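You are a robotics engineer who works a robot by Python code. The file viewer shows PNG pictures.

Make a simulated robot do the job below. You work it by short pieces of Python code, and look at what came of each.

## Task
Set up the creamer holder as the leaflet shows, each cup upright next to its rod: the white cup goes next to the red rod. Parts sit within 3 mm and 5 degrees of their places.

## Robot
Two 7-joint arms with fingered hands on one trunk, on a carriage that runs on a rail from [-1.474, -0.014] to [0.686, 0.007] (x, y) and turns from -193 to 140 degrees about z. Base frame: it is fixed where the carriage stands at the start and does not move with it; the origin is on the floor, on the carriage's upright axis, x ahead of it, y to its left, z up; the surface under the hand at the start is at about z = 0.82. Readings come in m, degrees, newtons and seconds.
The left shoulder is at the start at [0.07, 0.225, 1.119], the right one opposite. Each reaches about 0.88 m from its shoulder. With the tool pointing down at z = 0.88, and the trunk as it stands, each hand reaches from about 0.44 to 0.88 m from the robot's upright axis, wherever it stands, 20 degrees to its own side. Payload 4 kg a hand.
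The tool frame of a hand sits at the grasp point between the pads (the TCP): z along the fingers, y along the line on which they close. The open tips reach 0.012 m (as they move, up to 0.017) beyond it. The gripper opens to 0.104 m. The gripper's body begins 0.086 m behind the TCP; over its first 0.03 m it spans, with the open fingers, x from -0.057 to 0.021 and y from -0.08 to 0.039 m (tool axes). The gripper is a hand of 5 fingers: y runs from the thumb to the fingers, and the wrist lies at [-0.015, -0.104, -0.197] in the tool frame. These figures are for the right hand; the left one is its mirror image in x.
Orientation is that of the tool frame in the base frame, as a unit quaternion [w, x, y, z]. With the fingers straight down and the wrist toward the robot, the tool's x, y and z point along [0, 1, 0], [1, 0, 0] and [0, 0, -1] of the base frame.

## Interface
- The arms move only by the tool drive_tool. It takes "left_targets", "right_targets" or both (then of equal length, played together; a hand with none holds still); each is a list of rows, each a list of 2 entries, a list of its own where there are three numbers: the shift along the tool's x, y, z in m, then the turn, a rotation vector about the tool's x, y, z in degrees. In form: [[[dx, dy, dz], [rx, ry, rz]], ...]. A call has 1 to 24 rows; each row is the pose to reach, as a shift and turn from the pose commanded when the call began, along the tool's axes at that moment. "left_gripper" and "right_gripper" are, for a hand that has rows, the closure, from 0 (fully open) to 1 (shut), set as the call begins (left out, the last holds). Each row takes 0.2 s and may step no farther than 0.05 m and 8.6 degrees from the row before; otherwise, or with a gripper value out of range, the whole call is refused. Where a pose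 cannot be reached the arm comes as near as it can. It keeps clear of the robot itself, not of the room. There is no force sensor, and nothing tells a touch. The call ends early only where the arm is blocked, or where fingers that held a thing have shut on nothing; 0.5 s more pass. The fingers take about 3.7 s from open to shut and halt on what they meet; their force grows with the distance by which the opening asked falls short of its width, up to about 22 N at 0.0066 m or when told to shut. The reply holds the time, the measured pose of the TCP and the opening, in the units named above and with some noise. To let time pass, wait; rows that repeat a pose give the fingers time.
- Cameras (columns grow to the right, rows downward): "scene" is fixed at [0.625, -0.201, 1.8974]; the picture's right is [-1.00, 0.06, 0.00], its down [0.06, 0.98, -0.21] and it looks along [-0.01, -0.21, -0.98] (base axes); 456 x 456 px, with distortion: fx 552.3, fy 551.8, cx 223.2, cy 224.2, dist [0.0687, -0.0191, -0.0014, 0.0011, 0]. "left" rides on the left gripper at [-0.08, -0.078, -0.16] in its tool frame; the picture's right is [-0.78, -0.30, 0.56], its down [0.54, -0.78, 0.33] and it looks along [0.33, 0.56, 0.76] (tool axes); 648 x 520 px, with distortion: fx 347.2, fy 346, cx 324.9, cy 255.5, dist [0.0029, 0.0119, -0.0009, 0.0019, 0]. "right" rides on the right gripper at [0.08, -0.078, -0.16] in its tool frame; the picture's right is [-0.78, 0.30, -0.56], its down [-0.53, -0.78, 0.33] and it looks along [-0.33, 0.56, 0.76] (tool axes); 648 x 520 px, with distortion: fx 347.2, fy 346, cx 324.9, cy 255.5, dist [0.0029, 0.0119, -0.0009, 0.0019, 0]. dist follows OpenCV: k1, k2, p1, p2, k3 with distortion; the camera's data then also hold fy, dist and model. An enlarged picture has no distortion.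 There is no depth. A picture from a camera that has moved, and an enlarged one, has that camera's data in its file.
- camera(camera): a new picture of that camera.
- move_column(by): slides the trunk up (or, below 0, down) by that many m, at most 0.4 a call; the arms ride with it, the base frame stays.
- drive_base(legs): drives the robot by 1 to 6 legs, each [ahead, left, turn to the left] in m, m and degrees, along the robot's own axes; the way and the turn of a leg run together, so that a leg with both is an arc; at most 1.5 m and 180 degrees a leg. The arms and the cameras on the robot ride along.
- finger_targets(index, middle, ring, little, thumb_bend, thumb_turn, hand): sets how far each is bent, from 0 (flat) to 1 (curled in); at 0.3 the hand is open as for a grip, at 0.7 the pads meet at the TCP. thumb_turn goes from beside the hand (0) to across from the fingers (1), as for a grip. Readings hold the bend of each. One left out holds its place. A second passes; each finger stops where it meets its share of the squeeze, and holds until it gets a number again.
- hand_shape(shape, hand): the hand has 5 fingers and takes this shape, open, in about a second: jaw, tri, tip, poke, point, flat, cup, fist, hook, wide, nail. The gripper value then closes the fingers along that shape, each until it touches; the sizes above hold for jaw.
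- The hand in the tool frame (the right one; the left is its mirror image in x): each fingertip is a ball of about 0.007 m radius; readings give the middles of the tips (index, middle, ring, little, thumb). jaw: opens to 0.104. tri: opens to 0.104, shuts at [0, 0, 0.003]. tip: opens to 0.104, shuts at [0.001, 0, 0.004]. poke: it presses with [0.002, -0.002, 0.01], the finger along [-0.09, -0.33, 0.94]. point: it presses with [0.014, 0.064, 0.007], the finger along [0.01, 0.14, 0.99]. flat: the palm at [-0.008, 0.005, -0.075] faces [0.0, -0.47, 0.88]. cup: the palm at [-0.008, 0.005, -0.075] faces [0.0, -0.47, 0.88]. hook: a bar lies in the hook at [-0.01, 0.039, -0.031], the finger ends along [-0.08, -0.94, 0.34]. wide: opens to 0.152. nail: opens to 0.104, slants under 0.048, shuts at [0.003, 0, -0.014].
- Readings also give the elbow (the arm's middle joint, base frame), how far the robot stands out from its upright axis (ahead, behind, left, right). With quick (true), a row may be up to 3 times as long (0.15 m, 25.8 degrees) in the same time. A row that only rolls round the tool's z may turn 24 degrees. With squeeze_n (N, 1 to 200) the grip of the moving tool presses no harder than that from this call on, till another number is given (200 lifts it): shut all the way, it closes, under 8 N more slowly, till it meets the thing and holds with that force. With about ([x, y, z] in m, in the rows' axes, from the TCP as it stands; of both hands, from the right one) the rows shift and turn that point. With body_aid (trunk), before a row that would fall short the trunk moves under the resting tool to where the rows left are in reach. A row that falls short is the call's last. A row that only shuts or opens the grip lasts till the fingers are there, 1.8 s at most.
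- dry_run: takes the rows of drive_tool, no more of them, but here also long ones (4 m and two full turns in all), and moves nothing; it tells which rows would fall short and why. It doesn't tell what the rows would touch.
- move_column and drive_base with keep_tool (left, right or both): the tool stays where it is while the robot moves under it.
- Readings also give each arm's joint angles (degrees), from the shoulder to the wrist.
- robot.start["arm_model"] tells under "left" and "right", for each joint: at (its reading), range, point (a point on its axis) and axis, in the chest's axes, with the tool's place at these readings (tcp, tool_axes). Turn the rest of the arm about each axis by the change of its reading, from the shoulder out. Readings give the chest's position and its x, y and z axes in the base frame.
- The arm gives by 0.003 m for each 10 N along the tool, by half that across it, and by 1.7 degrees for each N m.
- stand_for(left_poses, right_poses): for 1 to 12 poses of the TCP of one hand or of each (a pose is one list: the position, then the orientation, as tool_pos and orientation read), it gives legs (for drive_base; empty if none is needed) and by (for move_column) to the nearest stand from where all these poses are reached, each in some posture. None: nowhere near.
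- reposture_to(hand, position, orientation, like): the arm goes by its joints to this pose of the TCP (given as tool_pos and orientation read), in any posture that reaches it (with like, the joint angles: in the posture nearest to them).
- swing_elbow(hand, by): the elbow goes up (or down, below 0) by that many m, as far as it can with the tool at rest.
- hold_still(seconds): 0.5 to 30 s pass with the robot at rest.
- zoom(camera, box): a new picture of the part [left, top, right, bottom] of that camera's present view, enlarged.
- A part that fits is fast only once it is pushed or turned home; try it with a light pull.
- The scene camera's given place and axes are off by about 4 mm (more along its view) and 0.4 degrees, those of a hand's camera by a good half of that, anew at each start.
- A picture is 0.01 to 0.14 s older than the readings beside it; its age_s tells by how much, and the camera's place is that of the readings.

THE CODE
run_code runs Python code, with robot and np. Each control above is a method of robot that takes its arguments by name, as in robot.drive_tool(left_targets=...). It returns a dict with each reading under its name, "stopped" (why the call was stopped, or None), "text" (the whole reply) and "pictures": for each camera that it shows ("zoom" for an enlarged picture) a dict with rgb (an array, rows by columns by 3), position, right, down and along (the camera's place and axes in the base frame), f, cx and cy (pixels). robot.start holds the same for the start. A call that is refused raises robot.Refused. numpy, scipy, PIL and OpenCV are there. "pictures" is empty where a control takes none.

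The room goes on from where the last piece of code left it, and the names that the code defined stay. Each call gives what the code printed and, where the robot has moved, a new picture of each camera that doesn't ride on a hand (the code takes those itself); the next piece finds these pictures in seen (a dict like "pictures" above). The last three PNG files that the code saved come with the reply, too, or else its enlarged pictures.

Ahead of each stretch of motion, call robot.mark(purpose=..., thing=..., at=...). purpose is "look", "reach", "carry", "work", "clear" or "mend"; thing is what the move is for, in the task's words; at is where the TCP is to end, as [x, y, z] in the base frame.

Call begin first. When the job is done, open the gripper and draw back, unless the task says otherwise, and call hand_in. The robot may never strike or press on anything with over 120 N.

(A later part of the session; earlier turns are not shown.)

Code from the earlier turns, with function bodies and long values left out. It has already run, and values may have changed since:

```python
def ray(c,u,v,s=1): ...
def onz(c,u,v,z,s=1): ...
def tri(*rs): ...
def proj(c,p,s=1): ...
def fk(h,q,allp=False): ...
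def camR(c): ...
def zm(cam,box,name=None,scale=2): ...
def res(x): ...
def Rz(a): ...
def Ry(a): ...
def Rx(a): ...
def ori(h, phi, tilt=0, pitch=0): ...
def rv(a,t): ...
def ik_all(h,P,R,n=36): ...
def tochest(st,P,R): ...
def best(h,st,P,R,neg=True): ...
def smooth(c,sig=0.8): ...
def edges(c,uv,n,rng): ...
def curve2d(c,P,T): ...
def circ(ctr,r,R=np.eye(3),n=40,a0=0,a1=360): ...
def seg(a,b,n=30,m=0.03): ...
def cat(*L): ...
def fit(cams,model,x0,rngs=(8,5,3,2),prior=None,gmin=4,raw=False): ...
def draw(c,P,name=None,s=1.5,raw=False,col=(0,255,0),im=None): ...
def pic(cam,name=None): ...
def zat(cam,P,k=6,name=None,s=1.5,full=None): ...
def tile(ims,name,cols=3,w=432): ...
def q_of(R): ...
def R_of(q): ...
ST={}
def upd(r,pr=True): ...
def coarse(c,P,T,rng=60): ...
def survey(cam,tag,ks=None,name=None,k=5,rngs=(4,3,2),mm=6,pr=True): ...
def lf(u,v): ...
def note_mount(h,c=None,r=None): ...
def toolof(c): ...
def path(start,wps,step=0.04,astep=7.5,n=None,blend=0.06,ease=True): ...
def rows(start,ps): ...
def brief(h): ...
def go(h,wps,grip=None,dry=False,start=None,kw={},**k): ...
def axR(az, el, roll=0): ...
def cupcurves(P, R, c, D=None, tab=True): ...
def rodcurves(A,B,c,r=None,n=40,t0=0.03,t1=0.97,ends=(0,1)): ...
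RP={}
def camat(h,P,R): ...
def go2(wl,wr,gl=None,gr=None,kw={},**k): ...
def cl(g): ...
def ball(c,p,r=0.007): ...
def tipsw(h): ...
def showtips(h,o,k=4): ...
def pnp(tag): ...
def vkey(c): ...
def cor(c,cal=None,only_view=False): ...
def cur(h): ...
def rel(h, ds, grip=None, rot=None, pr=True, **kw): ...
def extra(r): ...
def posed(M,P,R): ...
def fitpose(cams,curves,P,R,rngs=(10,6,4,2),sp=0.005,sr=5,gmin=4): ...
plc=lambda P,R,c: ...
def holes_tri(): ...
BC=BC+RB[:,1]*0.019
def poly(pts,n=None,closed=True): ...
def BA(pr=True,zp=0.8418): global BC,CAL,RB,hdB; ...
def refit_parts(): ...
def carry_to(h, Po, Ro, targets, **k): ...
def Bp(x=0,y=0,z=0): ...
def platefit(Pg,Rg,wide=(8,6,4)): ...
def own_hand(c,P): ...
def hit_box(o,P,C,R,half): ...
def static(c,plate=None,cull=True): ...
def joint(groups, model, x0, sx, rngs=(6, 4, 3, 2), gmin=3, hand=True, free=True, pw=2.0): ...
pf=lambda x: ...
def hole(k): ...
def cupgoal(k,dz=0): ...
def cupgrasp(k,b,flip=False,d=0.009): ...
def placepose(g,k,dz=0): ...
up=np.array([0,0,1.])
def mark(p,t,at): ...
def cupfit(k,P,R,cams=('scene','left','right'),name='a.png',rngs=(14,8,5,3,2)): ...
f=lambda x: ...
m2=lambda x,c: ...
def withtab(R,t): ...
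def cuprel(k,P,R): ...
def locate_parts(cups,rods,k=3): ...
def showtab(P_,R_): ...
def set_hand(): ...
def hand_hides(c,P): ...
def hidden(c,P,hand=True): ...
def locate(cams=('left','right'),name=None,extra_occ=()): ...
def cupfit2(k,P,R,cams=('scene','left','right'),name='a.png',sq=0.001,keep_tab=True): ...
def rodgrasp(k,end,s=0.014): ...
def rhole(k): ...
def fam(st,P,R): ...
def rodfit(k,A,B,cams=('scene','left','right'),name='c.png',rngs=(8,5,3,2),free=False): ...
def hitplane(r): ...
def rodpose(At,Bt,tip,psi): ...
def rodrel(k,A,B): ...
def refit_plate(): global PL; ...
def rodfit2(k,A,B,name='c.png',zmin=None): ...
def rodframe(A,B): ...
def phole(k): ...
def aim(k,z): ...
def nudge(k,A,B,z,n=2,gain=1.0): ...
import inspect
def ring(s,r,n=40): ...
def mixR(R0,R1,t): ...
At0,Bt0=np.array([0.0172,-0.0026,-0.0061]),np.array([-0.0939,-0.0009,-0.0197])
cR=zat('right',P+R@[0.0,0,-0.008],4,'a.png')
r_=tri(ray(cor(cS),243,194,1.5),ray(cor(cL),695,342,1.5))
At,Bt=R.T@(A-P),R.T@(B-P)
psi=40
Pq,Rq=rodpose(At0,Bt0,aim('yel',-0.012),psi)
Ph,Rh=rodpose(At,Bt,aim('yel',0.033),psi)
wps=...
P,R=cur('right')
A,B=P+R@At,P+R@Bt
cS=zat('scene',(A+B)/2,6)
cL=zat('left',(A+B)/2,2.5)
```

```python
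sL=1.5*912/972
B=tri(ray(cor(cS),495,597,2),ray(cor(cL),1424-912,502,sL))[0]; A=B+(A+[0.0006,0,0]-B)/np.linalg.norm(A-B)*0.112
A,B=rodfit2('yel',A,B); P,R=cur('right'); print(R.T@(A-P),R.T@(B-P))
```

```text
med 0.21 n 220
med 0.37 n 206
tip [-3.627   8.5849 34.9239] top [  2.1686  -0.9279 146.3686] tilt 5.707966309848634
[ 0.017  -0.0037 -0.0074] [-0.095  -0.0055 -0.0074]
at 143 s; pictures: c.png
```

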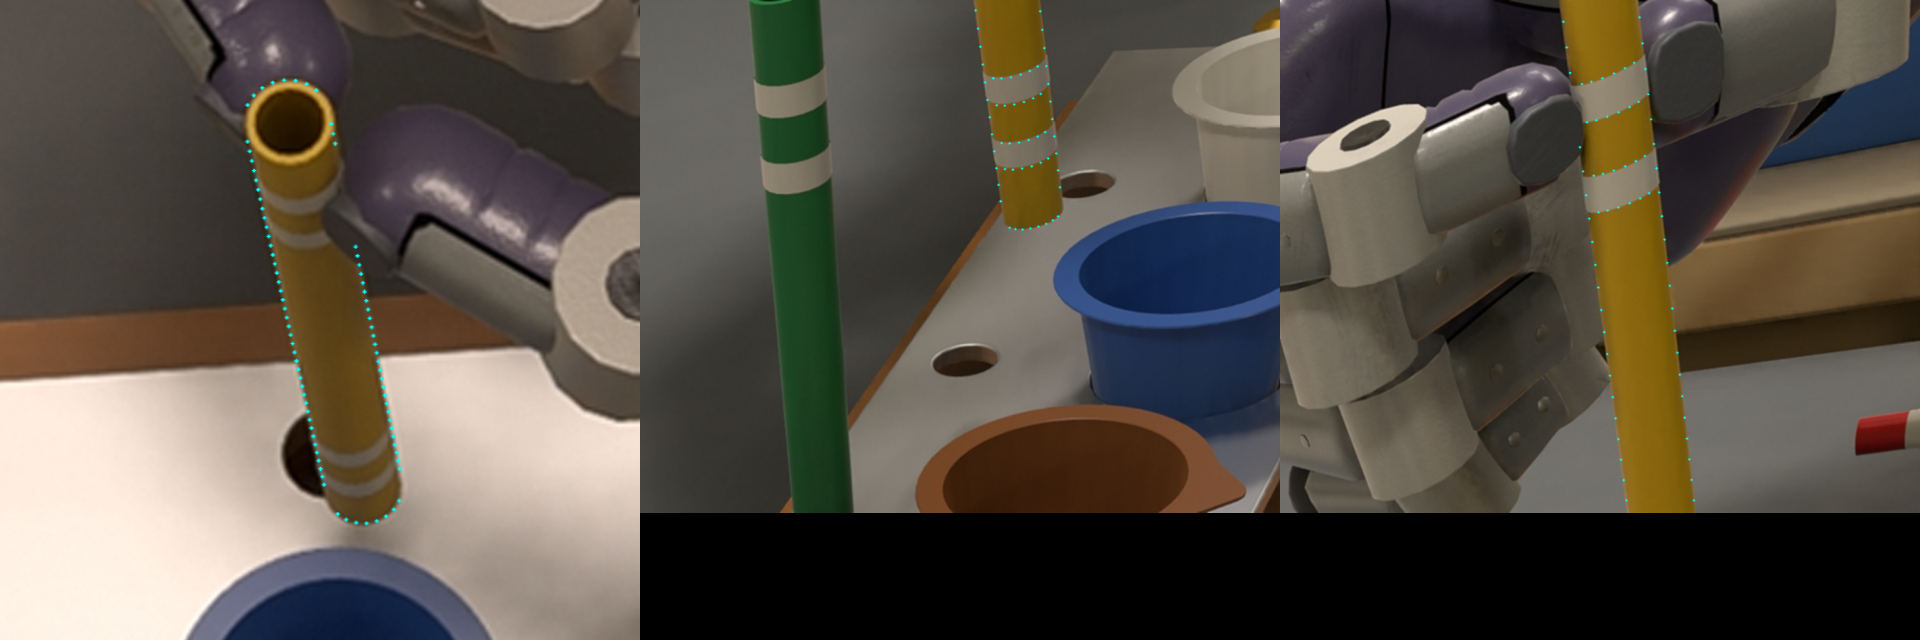

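```python
go('right',carry_to('right',B,rodframe(A,B),[(aim('yel',0.029),np.eye(3),0.005),(aim('yel',0.0155),np.eye(3),0.005)]),astep=3,ease=False)
locate(('left',)); A,B=rodfit2('yel',aim('yel',0.1275),aim('yel',0.0155)); print((aim('yel',0)-rhole('yel'))*1000)
```

```text
right t 144.6 P [ 0.6252 -0.4265  0.951 ] y [ 0.644  -0.7649  0.015 ] z [0.765  0.6441 0.0019] gap 0.0015 q [16.6, 44.7, -56.7, 75.1, -11.4, 54.3, 134.2] chest z 1.3679 stopped None
left [ 0.55  0.61 -0.09] [-0.11  0.02 -0.01]; med 0.34 n 273
left [0.97 0.89 0.53] [-0.11 -0.   -0.09]; med 0.16 n 405
med 0.26 n 240
med 0.38 n 232
tip [-0.8531  0.7854 16.2787] top [ -0.8697   0.5692 128.2785] tilt 0.11091587551669842
[-0.1675 -0.074   0.    ]
at 145 s; pictures: scene, c.png
```

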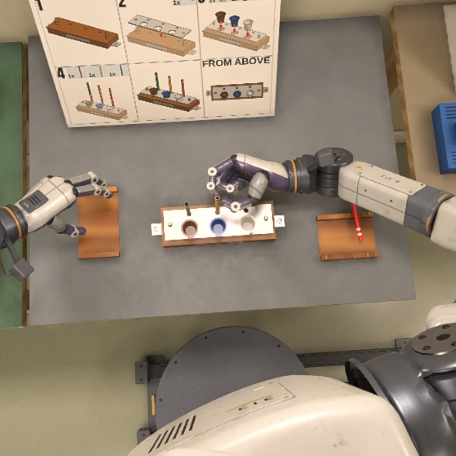

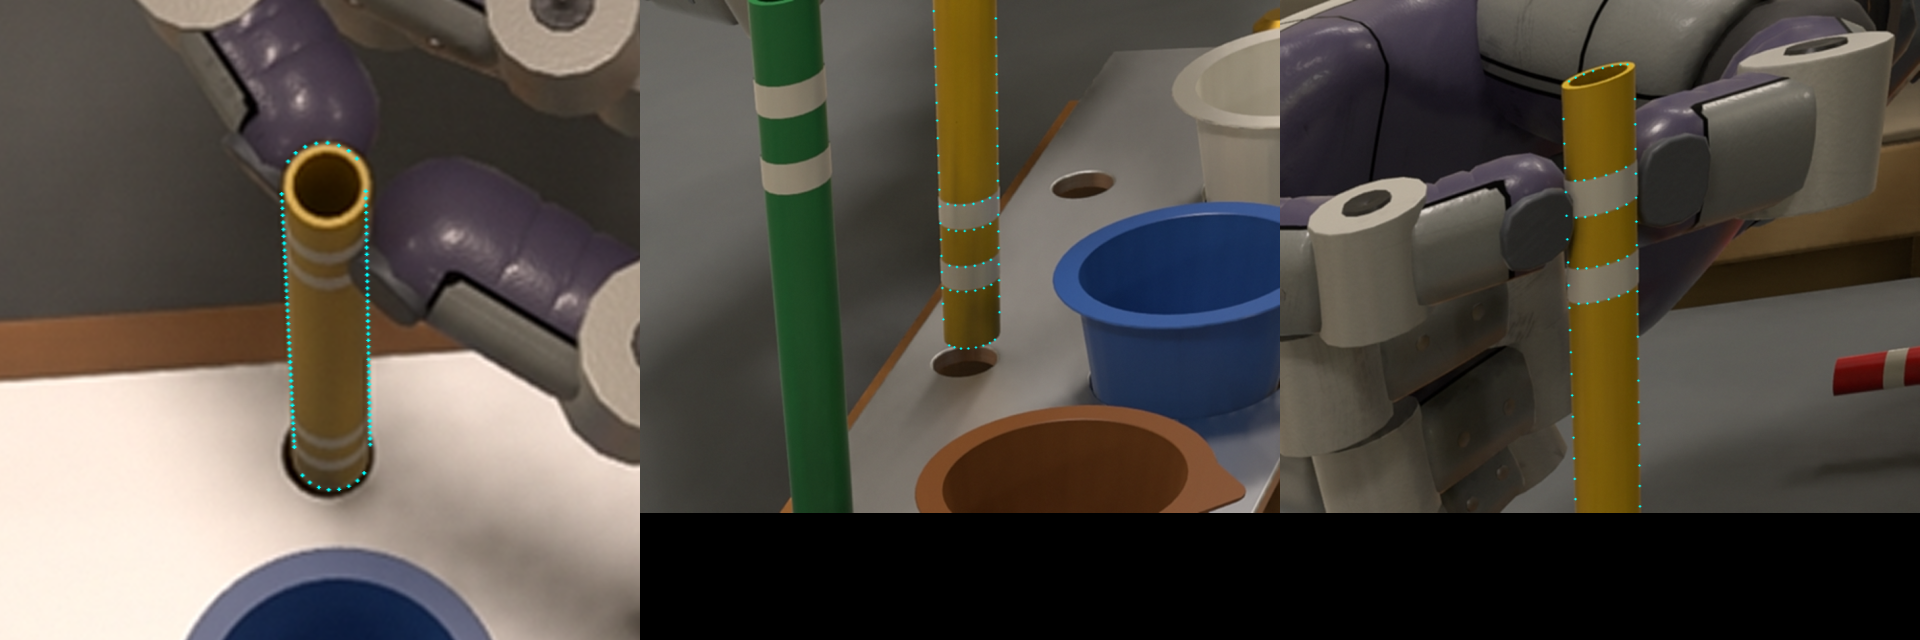

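```python
A,B=nudge('yel',A,B,0.0133,n=2,gain=0.7)
```

```text
None 0.0015 [0.627, -0.4264, 0.9499]
left [0.62 0.56 0.  ] [-0.12  0.02 -0.01]; med 0.34 n 272
left [1.01 0.79 0.59] [-0.12  0.01 -0.09]; med 0.16 n 396
med 0.24 n 240
med 0.36 n 234
tip [-0.8662  0.865  13.6927] top [ -0.8615   0.5592 125.6923] tilt 0.15645238103703887
at 145 s; pictures: scene, c.png
```

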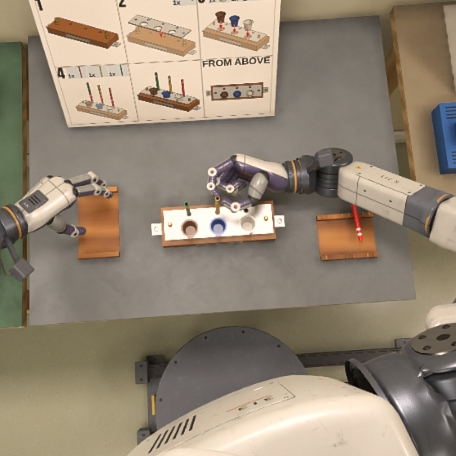

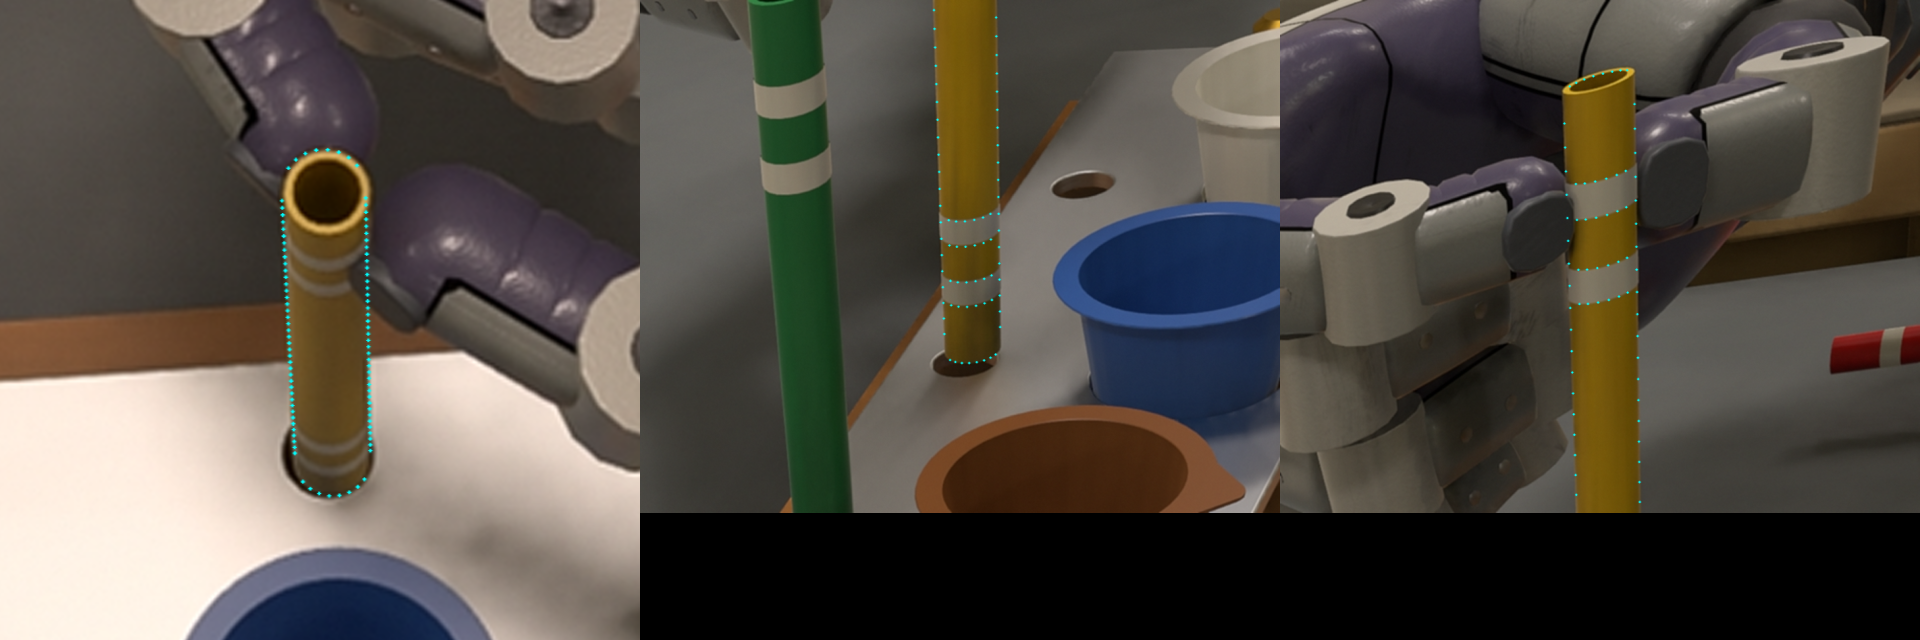

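```python
A,B=nudge('yel',A,B,0.0128,n=1,gain=0.8)
```

```text
None 0.0015 [0.6272, -0.4279, 0.9481]
left [0.61 0.55 0.03] [-0.12  0.03 -0.  ]; med 0.31 n 273
left [1.02 0.81 0.55] [-0.12  0.   -0.08]; med 0.14 n 393
med 0.25 n 236
med 0.37 n 237
tip [ 0.0277 -0.1471 12.6267] top [  0.2962  -0.2541 124.6263] tilt 0.14786720122562536
at 146 s; pictures: scene, c.png
```

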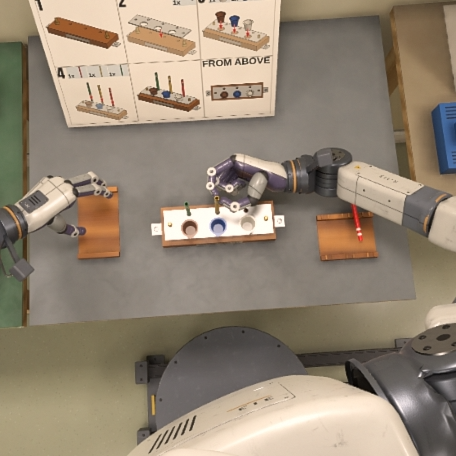

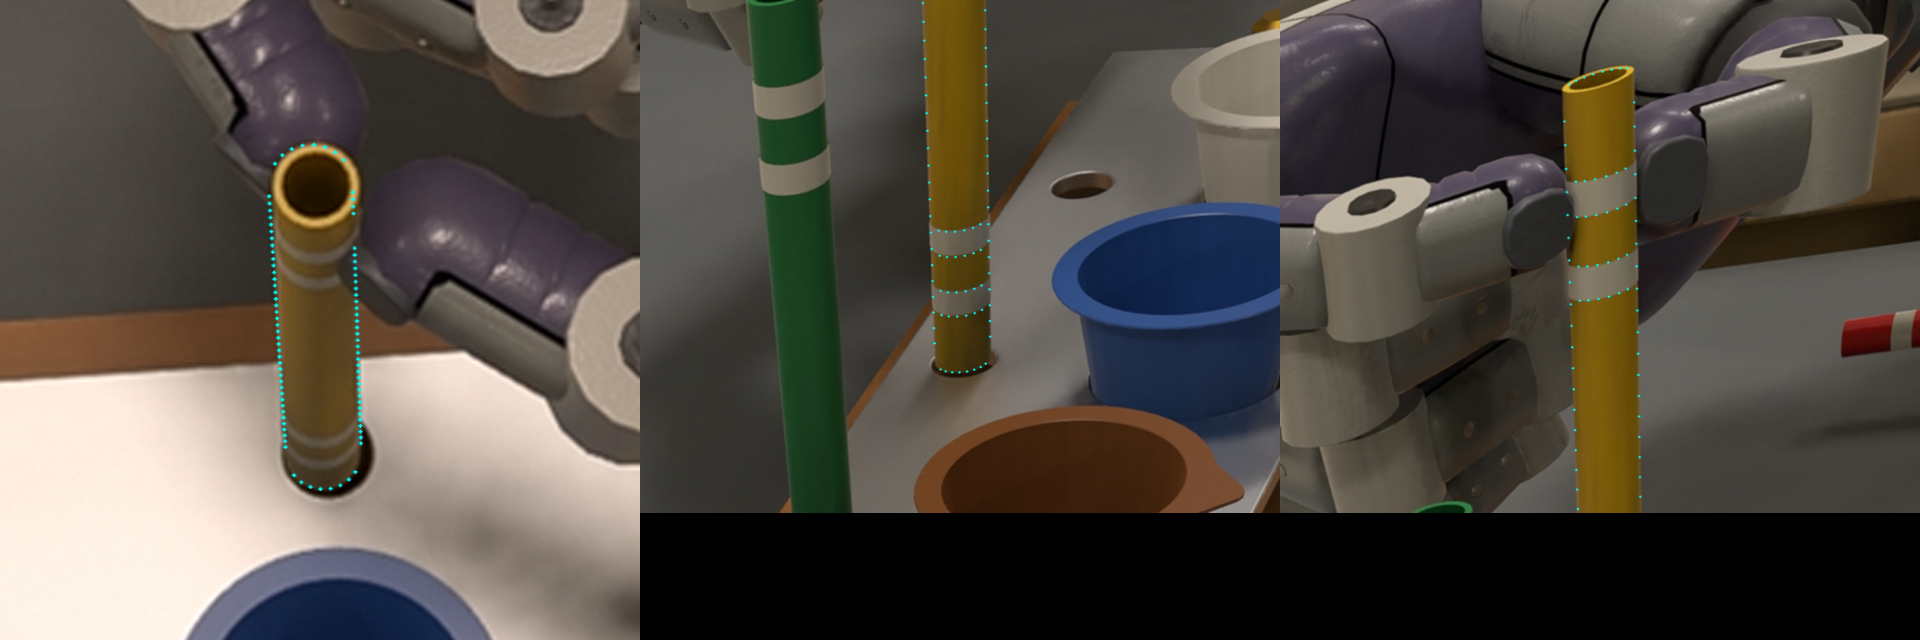

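```python
d=np.array([-0.00015,0.0001,0])
rel('right',[d-up*z for z in (0.0015,0.005,0.010,0.0125,0.0145,0.0165)],pr=False); print(ST['stopped'],ST['right_finger_gap'],ST['right_tool_pos'])
dd=d-up*0.0165; locate(('left',)); A,B=rodfit2('yel',A+dd,B+dd); P,R=cur('right'); print('in hand',R.T@(A-P),R.T@(B-P),'wrist',P+R@[-0.015,-0.104,-0.197])
```

```text
None 0.0015 [0.6284, -0.4266, 0.9314]
left [ 0.59  0.58 -0.01] [-0.12  0.03 -0.  ]; med 0.32 n 268
left [1.04 0.87 0.58] [-0.11  0.   -0.09]; med 0.17 n 397
med 0.24 n 182
med 0.36 n 193
tip [-0.1096 -0.0807 -4.4215] top [  0.3698   0.1124 107.5773] tilt 0.2643824383186382
in hand [ 0.018  -0.0036 -0.007 ] [-0.094  -0.0053 -0.0078] wrist [ 0.4106 -0.4752  0.9145]
at 147 s; pictures: scene, c.png
```

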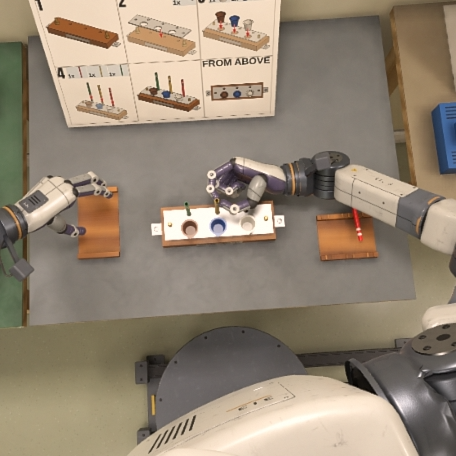

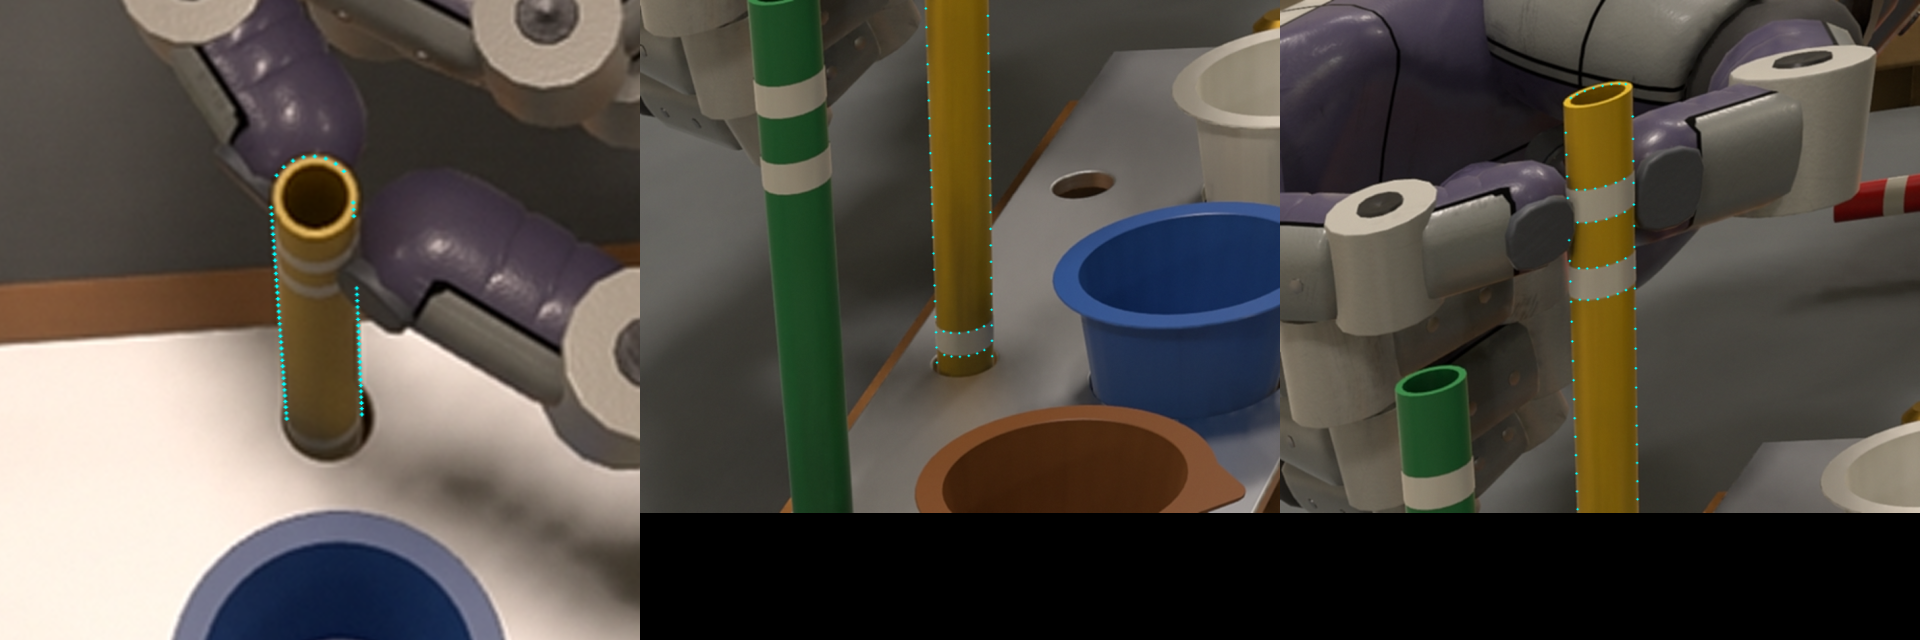

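```python
d=np.array([-0.0002,0,0])
rel('right',[d-up*z for z in (0.004,0.008,0.011)],pr=False); print(ST['stopped'],ST['right_finger_gap'],ST['right_tool_pos'])
dd=d-up*0.011; locate(('left',)); A,B=rodfit2('yel',A+dd,B+dd)
P,R=cur('right'); back=-R[:,2].copy(); back[2]=0; back/=np.linalg.norm(back)
if A[2]-BC[2]<0.099:
    mark('clear','yellow rod',P+back*0.025+up*0.015)
    rel('right',[np.zeros(3)],grip=cl(0.021))
    locate(('left',)); A,B=rodfit2('yel',A,B); YA,YB=A.copy(),B.copy()
    P,R=cur('right'); pc,Rg=rodgrasp('red',1); print(pc,Rg)
    Ph=pc-Rg@[0.003,-0.002,0]; Ph[2]=0.8265+0.015
    wps=[(P+back*0.025+up*0.015,R,0.012),(np.array([0.545,-0.44,0.97]),mixR(R,Rg,0.15)),(np.array([0.41,-0.40,0.955]),mixR(R,Rg,0.75)),(Ph+up*0.04,Rg),(Ph,Rg,0.015)]
    go('right',wps+[(Ph-up*0.016,Rg)],dry=True)
    for p,r in path((P,R),wps)[::2]: print(p, 'wrist',p+r@[-0.015,-0.104,-0.197],'cam',p+r@[0.08,-0.078,-0.16])
```

```text
None 0.0006 [0.6274, -0.4271, 0.9194]
left [0.62 0.56 0.05] [-0.13  0.02 -0.  ]; med 0.29 n 267
left [0.98 0.86 0.51] [-0.12 -0.   -0.08]; med 0.16 n 391
med 0.23 n 164
med 0.31 n 186
tip [  0.1043  -0.4908 -16.2878] top [ 0.026   0.834  95.7044] tilt 0.6789353478980131
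right t 149.5 P [ 0.6264 -0.4283  0.9196] y [ 0.643  -0.7657  0.0141] z [0.7658 0.6431 0.001 ] gap 0.0212 q [17.2, 40.3, -57.5, 66.5, -11.9, 58.6, 131.9] chest z 1.3679 stopped None
tips [[0.0024, 0.0181, -0.0135], [-0.0098, -0.0041, -0.047], [0.0031, -0.0193, -0.0144]]
left [ 0.61  0.58 -0.02] [-0.12  0.02  0.  ]; med 0.32 n 270
left [1.01 0.87 0.49] [-0.12 -0.   -0.08]; med 0.16 n 393
med 0.21 n 164
med 0.29 n 187
tip [ -0.0026  -0.4241 -16.322 ] top [-0.2726 -0.6259 95.6775] tilt 0.1724190228304576
[ 0.3473 -0.376   0.8358] [[-0.0963  0.9954  0.    ]
 [ 0.9954  0.0963  0.    ]
 [ 0.      0.     -1.    ]]
21 every row is in reach
right fingertips at the last pose, as now bent (base frame): [[0.368, -0.375, 0.839], [0.347, -0.389, 0.873], [0.346, -0.405, 0.882], [0.346, -0.416, 0.889], [0.331, -0.379, 0.841]]
[ 0.6225 -0.4316  0.9227] wrist [ 0.4049 -0.4788  0.906 ] cam [ 0.449  -0.4739  1.0014]
[ 0.5997 -0.4418  0.9384] wrist [ 0.3828 -0.4933  0.9267] cam [ 0.4282 -0.4843  1.0212]
[ 0.5501 -0.4393  0.9639] wrist [ 0.339  -0.5102  0.9801] cam [ 0.3896 -0.4799  1.0672]
[ 0.5131 -0.4305  0.9665] wrist [ 0.3136 -0.5162  1.0183] cam [ 0.3669 -0.4629  1.0916]
[ 0.4806 -0.4209  0.9628] wrist [ 0.297  -0.512   1.0513] cam [ 0.3493 -0.439   1.1061]
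[ 0.448  -0.4113  0.9592] wrist [ 0.2837 -0.4981  1.0829] cam [ 0.3313 -0.4102  1.1156]
[ 0.4153 -0.4014  0.9523] wrist [ 0.2722 -0.4746  1.1073] cam [ 0.3117 -0.3774  1.1159]
[ 0.3809 -0.3898  0.9196] wrist [ 0.2598 -0.4407  1.1002] cam [ 0.2883 -0.3407  1.0842]
[ 0.3534 -0.3801  0.8799] wrist [ 0.2491 -0.4085  1.0752] cam [ 0.2673 -0.3108  1.0407]
[ 0.3495 -0.3788  0.8489] wrist [ 0.2475 -0.4037  1.0459] cam [ 0.2642 -0.3066  1.0089]
at 149 s; pictures: scene, c.png
```

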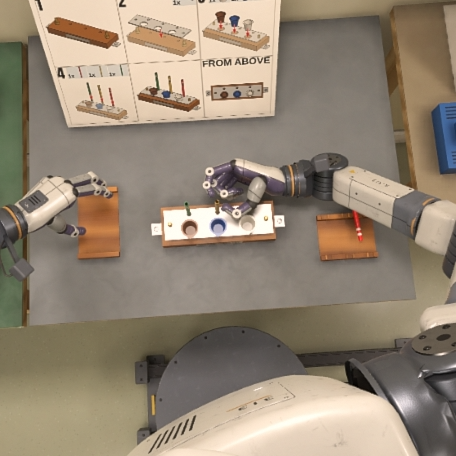

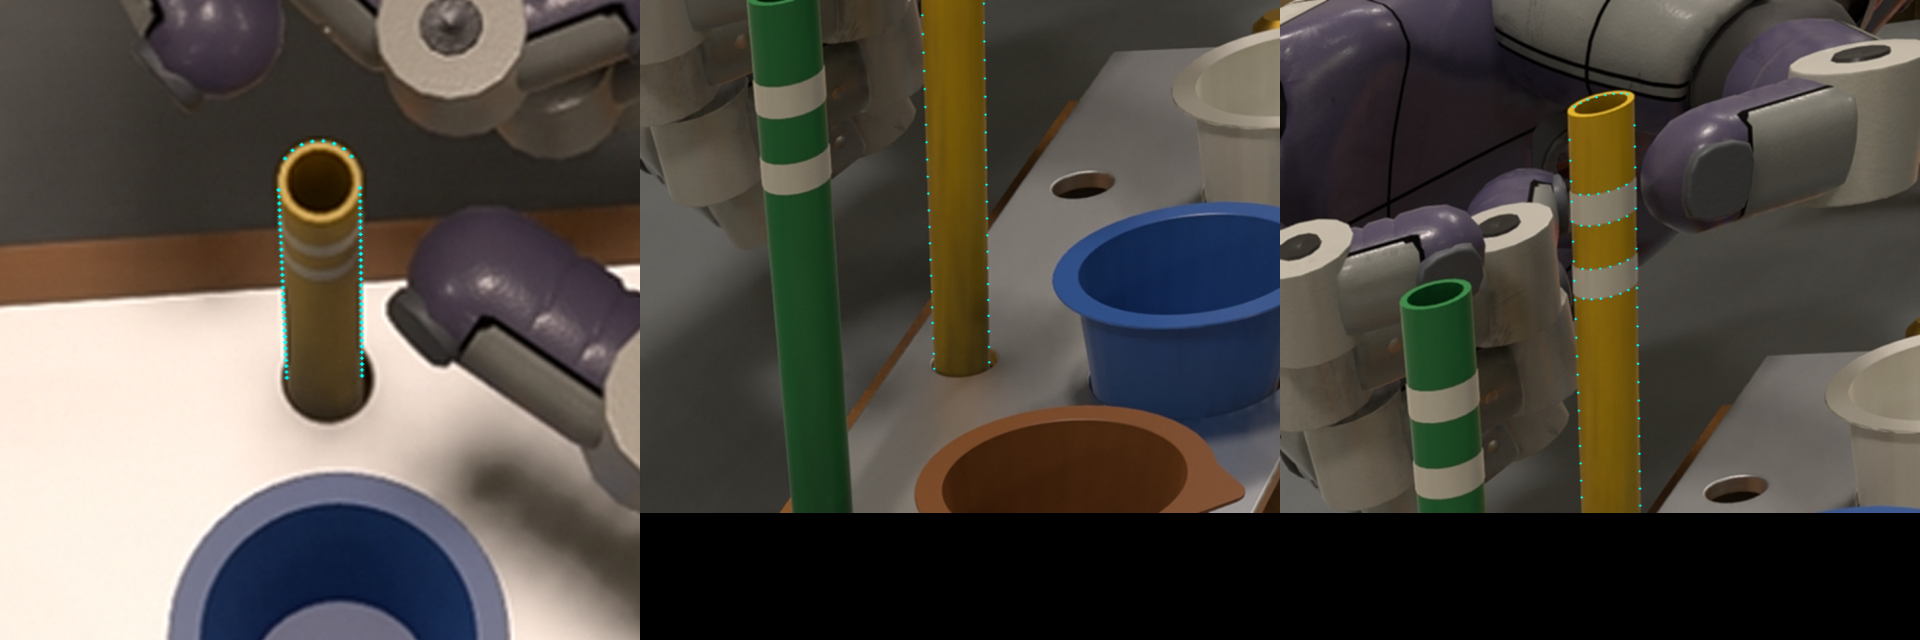

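```python
print(RP['red'])
def lyingfit(k,A,B,cams=('scene','left')):
    set_hand(); mid=(A+B)/2; u0=(B-A)/np.linalg.norm(B-A)
    def f(x):
        u=u0+x[3:6]*10; u=u/np.linalg.norm(u); return mid+x[:3]-u*0.056,mid+x[:3]+u*0.056
    m=lambda x,c: rodcurves(*f(x),c,0.0039,n=50)
    cs=[zat(h,mid,{'scene':6,'left':5,'right':2}[h]) for h in cams]; x=joint(cs,m,np.zeros(6),0.01,(6,4,3,2),gmin=2,hand=False,free=False); ims=[]
    for c in cs: M=m(x,cor(c))[0]; ims.append(draw(c,M,s=2,col=(0,255,255)))
    tile(ims,'c.png',len(cs),900); return f(x)
rr=lyingfit('red',*RP['red']); print(rr)
```

```text
(array([ 0.3567, -0.4731,  0.8356]), array([ 0.3459, -0.362 ,  0.8358]))
med 0.12 n 162
(array([ 0.3565, -0.4739,  0.8351]), array([ 0.3454, -0.3624,  0.8355]))
at 149 s; pictures: c.png
```

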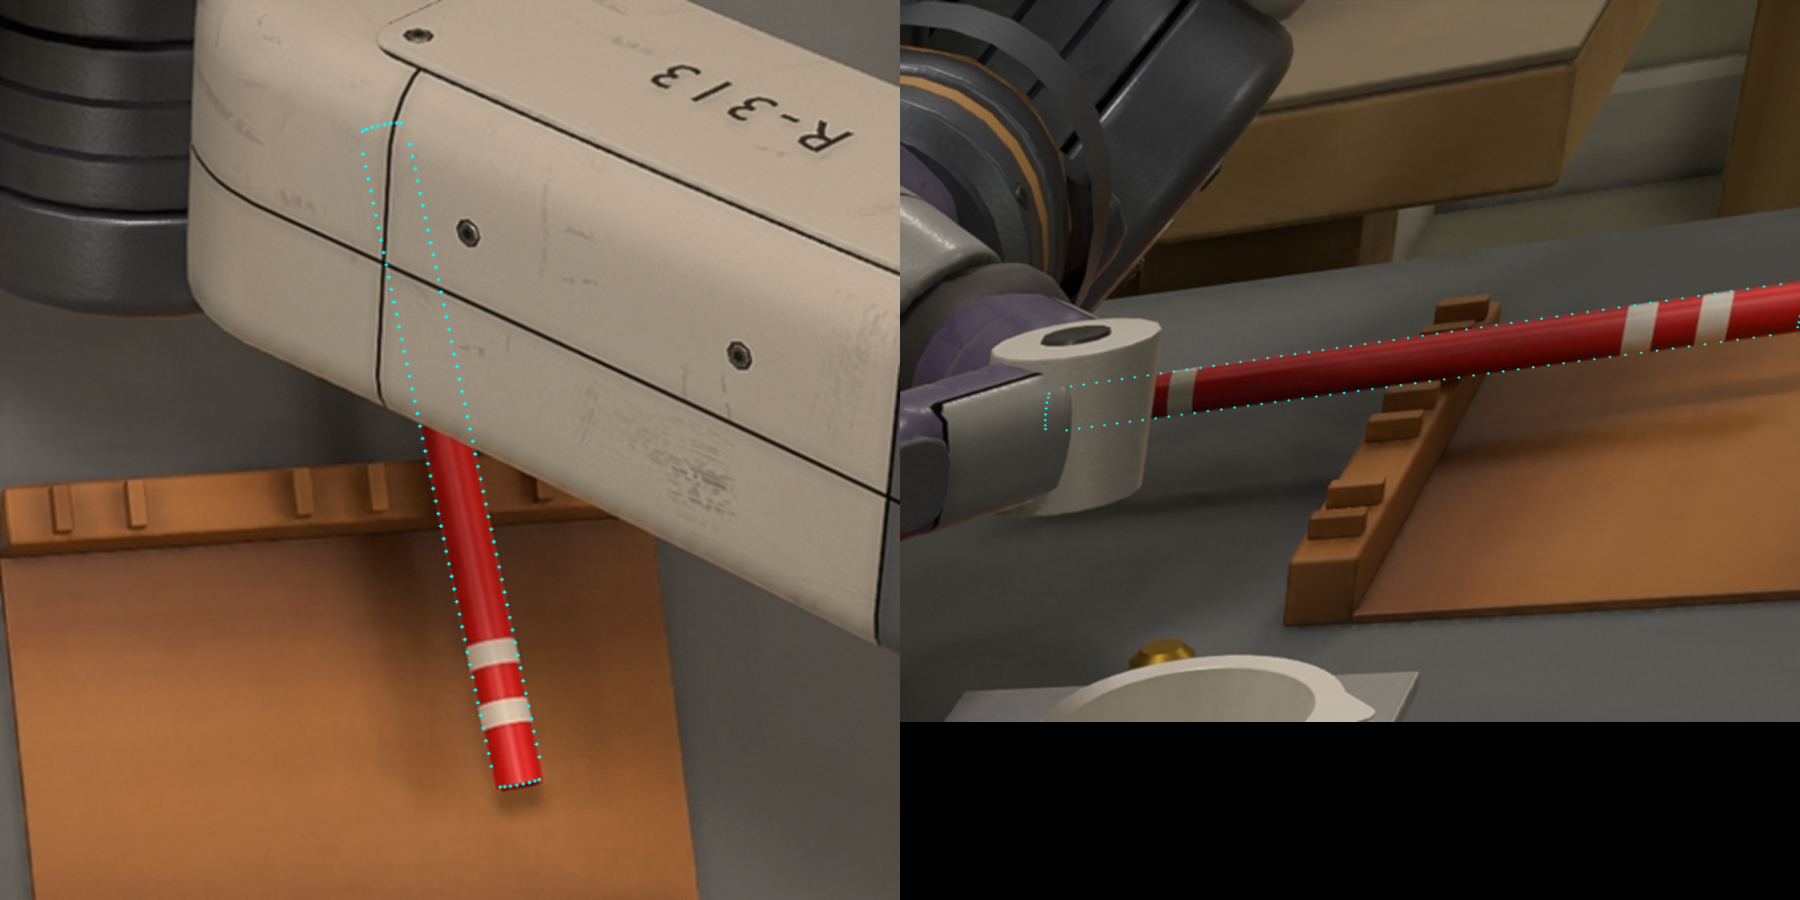

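```python
RP['red']=tuple((a+b)/2 for a,b in zip(RP['red'],rr))
pc,Rg=rodgrasp('red',1); Ph=pc-Rg@[0.003,-0.002,0]; Ph[2]=0.8265+0.015
wps=wps[:3]+[(Ph+up*0.04,Rg),(Ph,Rg,0.015)]
mark('reach','red rod',Ph-up*0.015)
go('right',wps)
cs,m=locate_parts([],['red'],2); t=tipsw('right'); print(t[[0,4]],cur('right')[0],pc)
c=zat('right',pc,4); i1=draw(c,np.concatenate([ball(c,t[0]),ball(c,t[4],.008),m([],cor(c))[0]]),s=1.5)
c=zat('left',pc,6); i2=draw(c,np.concatenate([ball(c,t[0]),ball(c,t[4],.008),m([],cor(c))[0]]),s=1.5)
tile([i1,i2],'c.png',2,972);
```

```text
right t 153.9 P [ 0.3495 -0.3798  0.8402] y [ 0.9948  0.1015 -0.0017] z [-0.0012 -0.0052 -1.    ] gap 0.0212 q [6.5, 79.8, -62.7, 100.1, -52.4, 26.8, 76.6] chest z 1.3679 stopped None
right [ 0.41  0.21 -0.28] [-0.05  0.06  0.01]; med 0.25 n 37
right [0.45 0.53 0.87] [ 0.01 -0.01 -0.02]; med 0.25 n 34
[[ 0.3676 -0.3763  0.8531]
 [ 0.3303 -0.3795  0.8541]] [ 0.3498 -0.3806  0.8396] [ 0.347  -0.3762  0.8356]
at 154 s; pictures: scene, c.png
```

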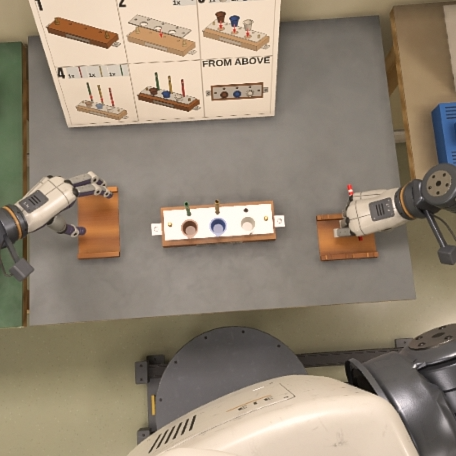

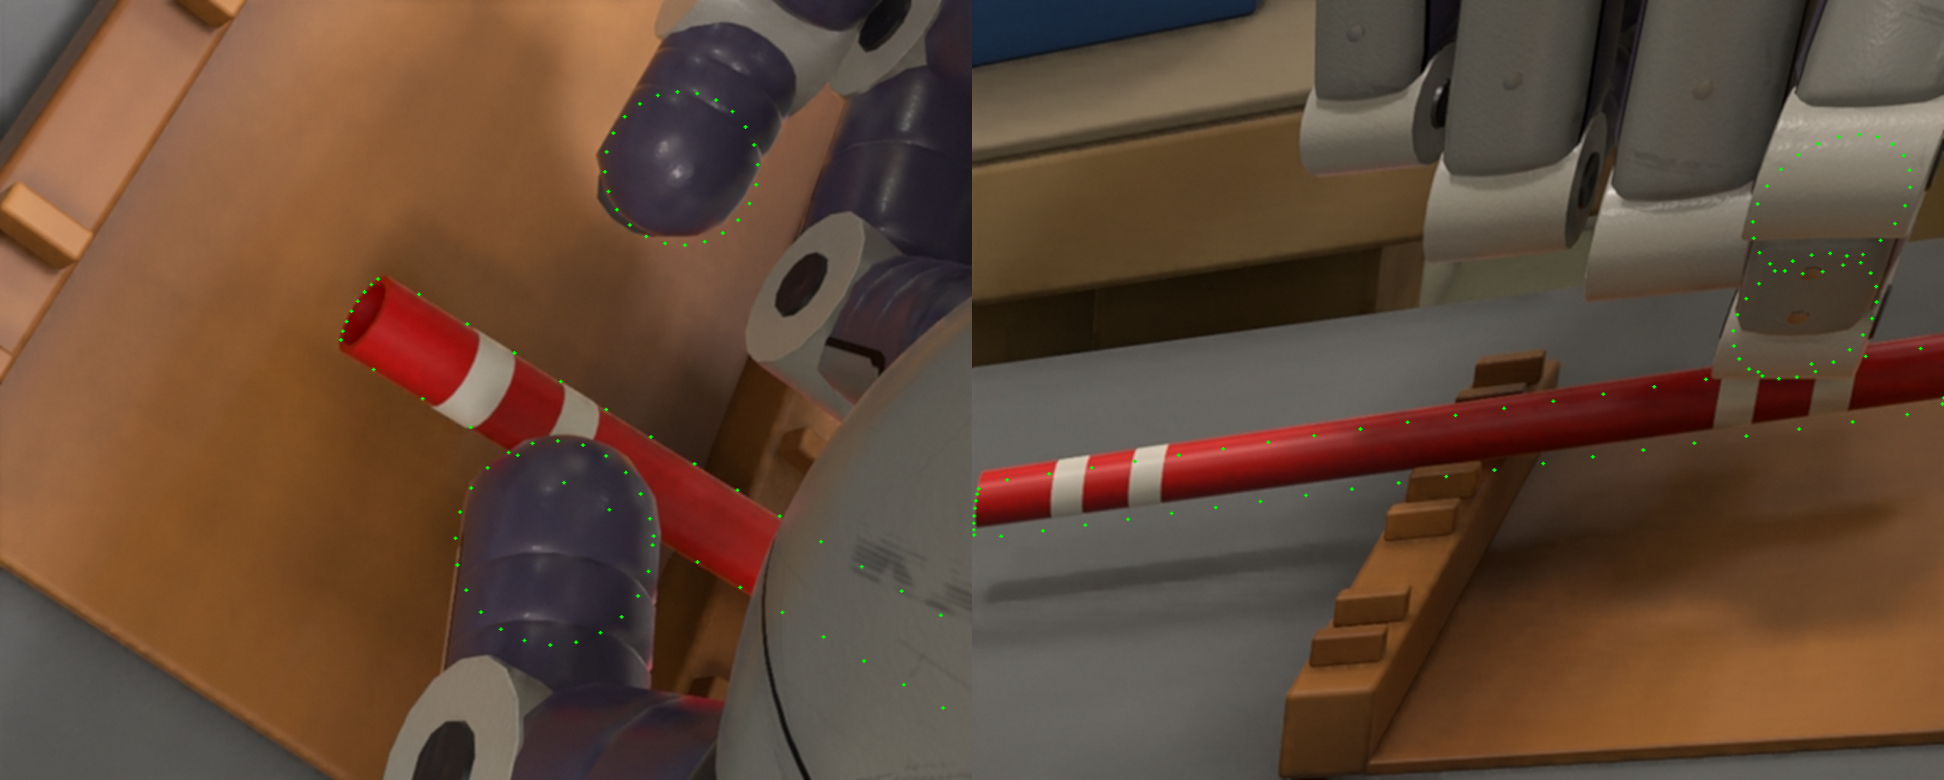

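```python
P,R=cur('right'); d=Ph-P; d[2]=0; dz=0.8267-P[2]; print(P,d,dz)
rel('right',[d+up*dz*0.45,d+up*dz*0.8,d+up*dz])
locate(('left',)); cs,m=locate_parts([],['red'],2); t=tipsw('right'); P,R=cur('right'); print(t[[0,4]],P,'rod in tool',R.T@(pc-P))
c=zat('right',pc,4); i1=draw(c,np.concatenate([ball(c,t[0]),ball(c,t[4],.008),m([],cor(c))[0]]),s=1.5)
c=zat('left',pc,6); i2=draw(c,np.concatenate([ball(c,t[0]),ball(c,t[4],.008),m([],cor(c))[0]]),s=1.5)
tile([i1,i2],'c.png',2,972);
```

```text
[ 0.3498 -0.3806  0.8396] [-0.0005  0.0017  0.    ] -0.01294695788217104
right t 154.9 P [ 0.3503 -0.3774  0.8273] y [ 0.9948  0.1023 -0.001 ] z [-0.0004 -0.0059 -1.    ] gap 0.0212 q [6.0, 78.1, -62.9, 98.3, -52.2, 26.6, 75.4] chest z 1.3679 stopped None
tips [[0.0024, 0.0181, -0.0135], [-0.0087, -0.0037, -0.0468], [0.0031, -0.0193, -0.0144]]
left [ 0.63  0.57 -0.13] [-0.11  0.02 -0.  ]; med 0.36 n 270
left [1.06 0.79 0.49] [-0.12  0.   -0.09]; med 0.14 n 393
right [-0.46  0.01 -0.02] [-0.   -0.05  0.01]; med 0.22 n 16
right [-0.37  0.01  0.03] [-0.   -0.04  0.02]; med 0.37 n 16
[[ 0.3679 -0.3728  0.8404]
 [ 0.3306 -0.3759  0.8414]] [ 0.3501 -0.3771  0.827 ] rod in tool [ 0.0012 -0.0029 -0.0086]
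at 155 s; pictures: scene, c.png
```

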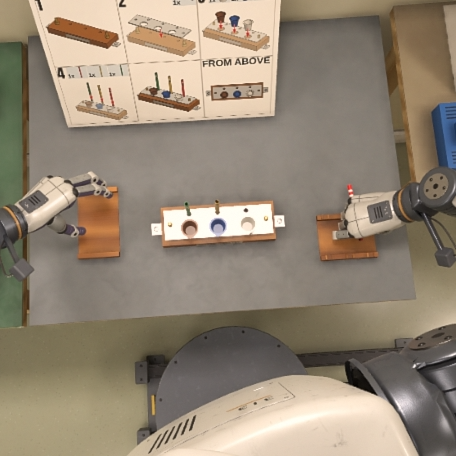

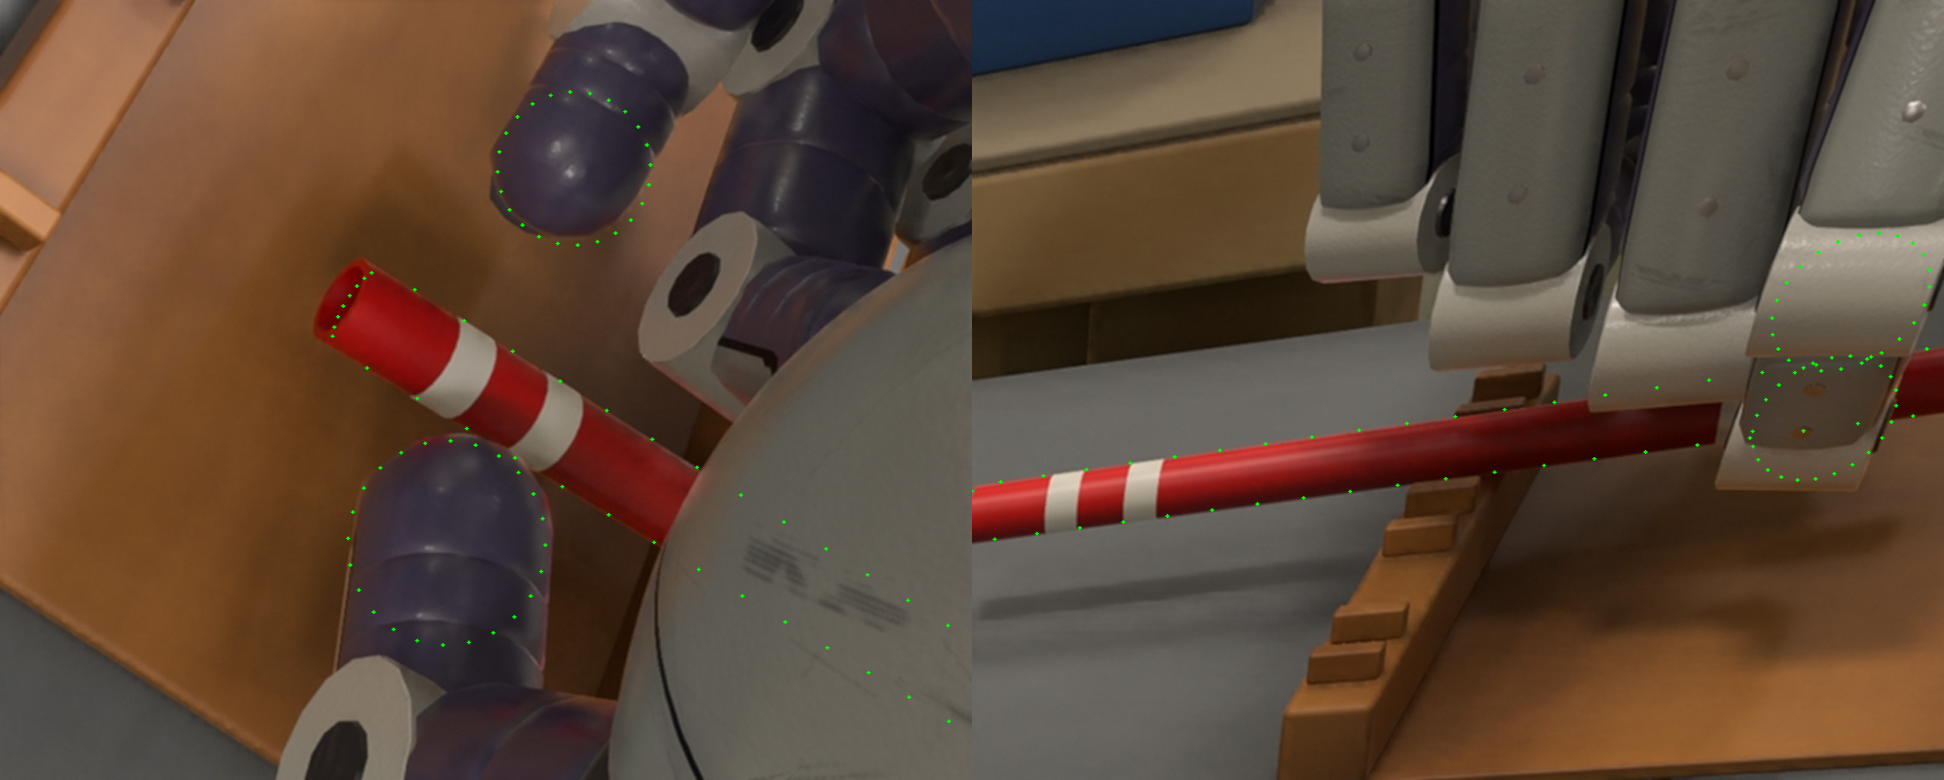

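```python
rel('right',[np.zeros(3)],grip=1.0,squeeze_n=5)
print(ST['right_finger_gap'],ST['right_bend'])
c=zat('right',pc,4); i1=draw(c,m([],cor(c))[0],s=1.5)
c=zat('left',pc,6); i2=draw(c,m([],cor(c))[0],s=1.5)
tile([i1,i2],'c.png',2,972);
```

```text
right t 156.7 P [ 0.3501 -0.3776  0.8275] y [ 0.9948  0.1021 -0.0012] z [-0.0006 -0.0062 -1.    ] gap 0.0017 q [6.1, 78.1, -62.9, 98.3, -52.2, 26.6, 75.5] chest z 1.3679 stopped None
tips [[0.0039, 0.0062, -0.0143], [-0.0074, -0.0041, -0.0532], [0.0037, -0.0125, -0.0143]]
0.0017 [0.76, 0.97, 0.98, 1.0, 0.5, 1.0]
at 157 s; pictures: scene, c.png
```

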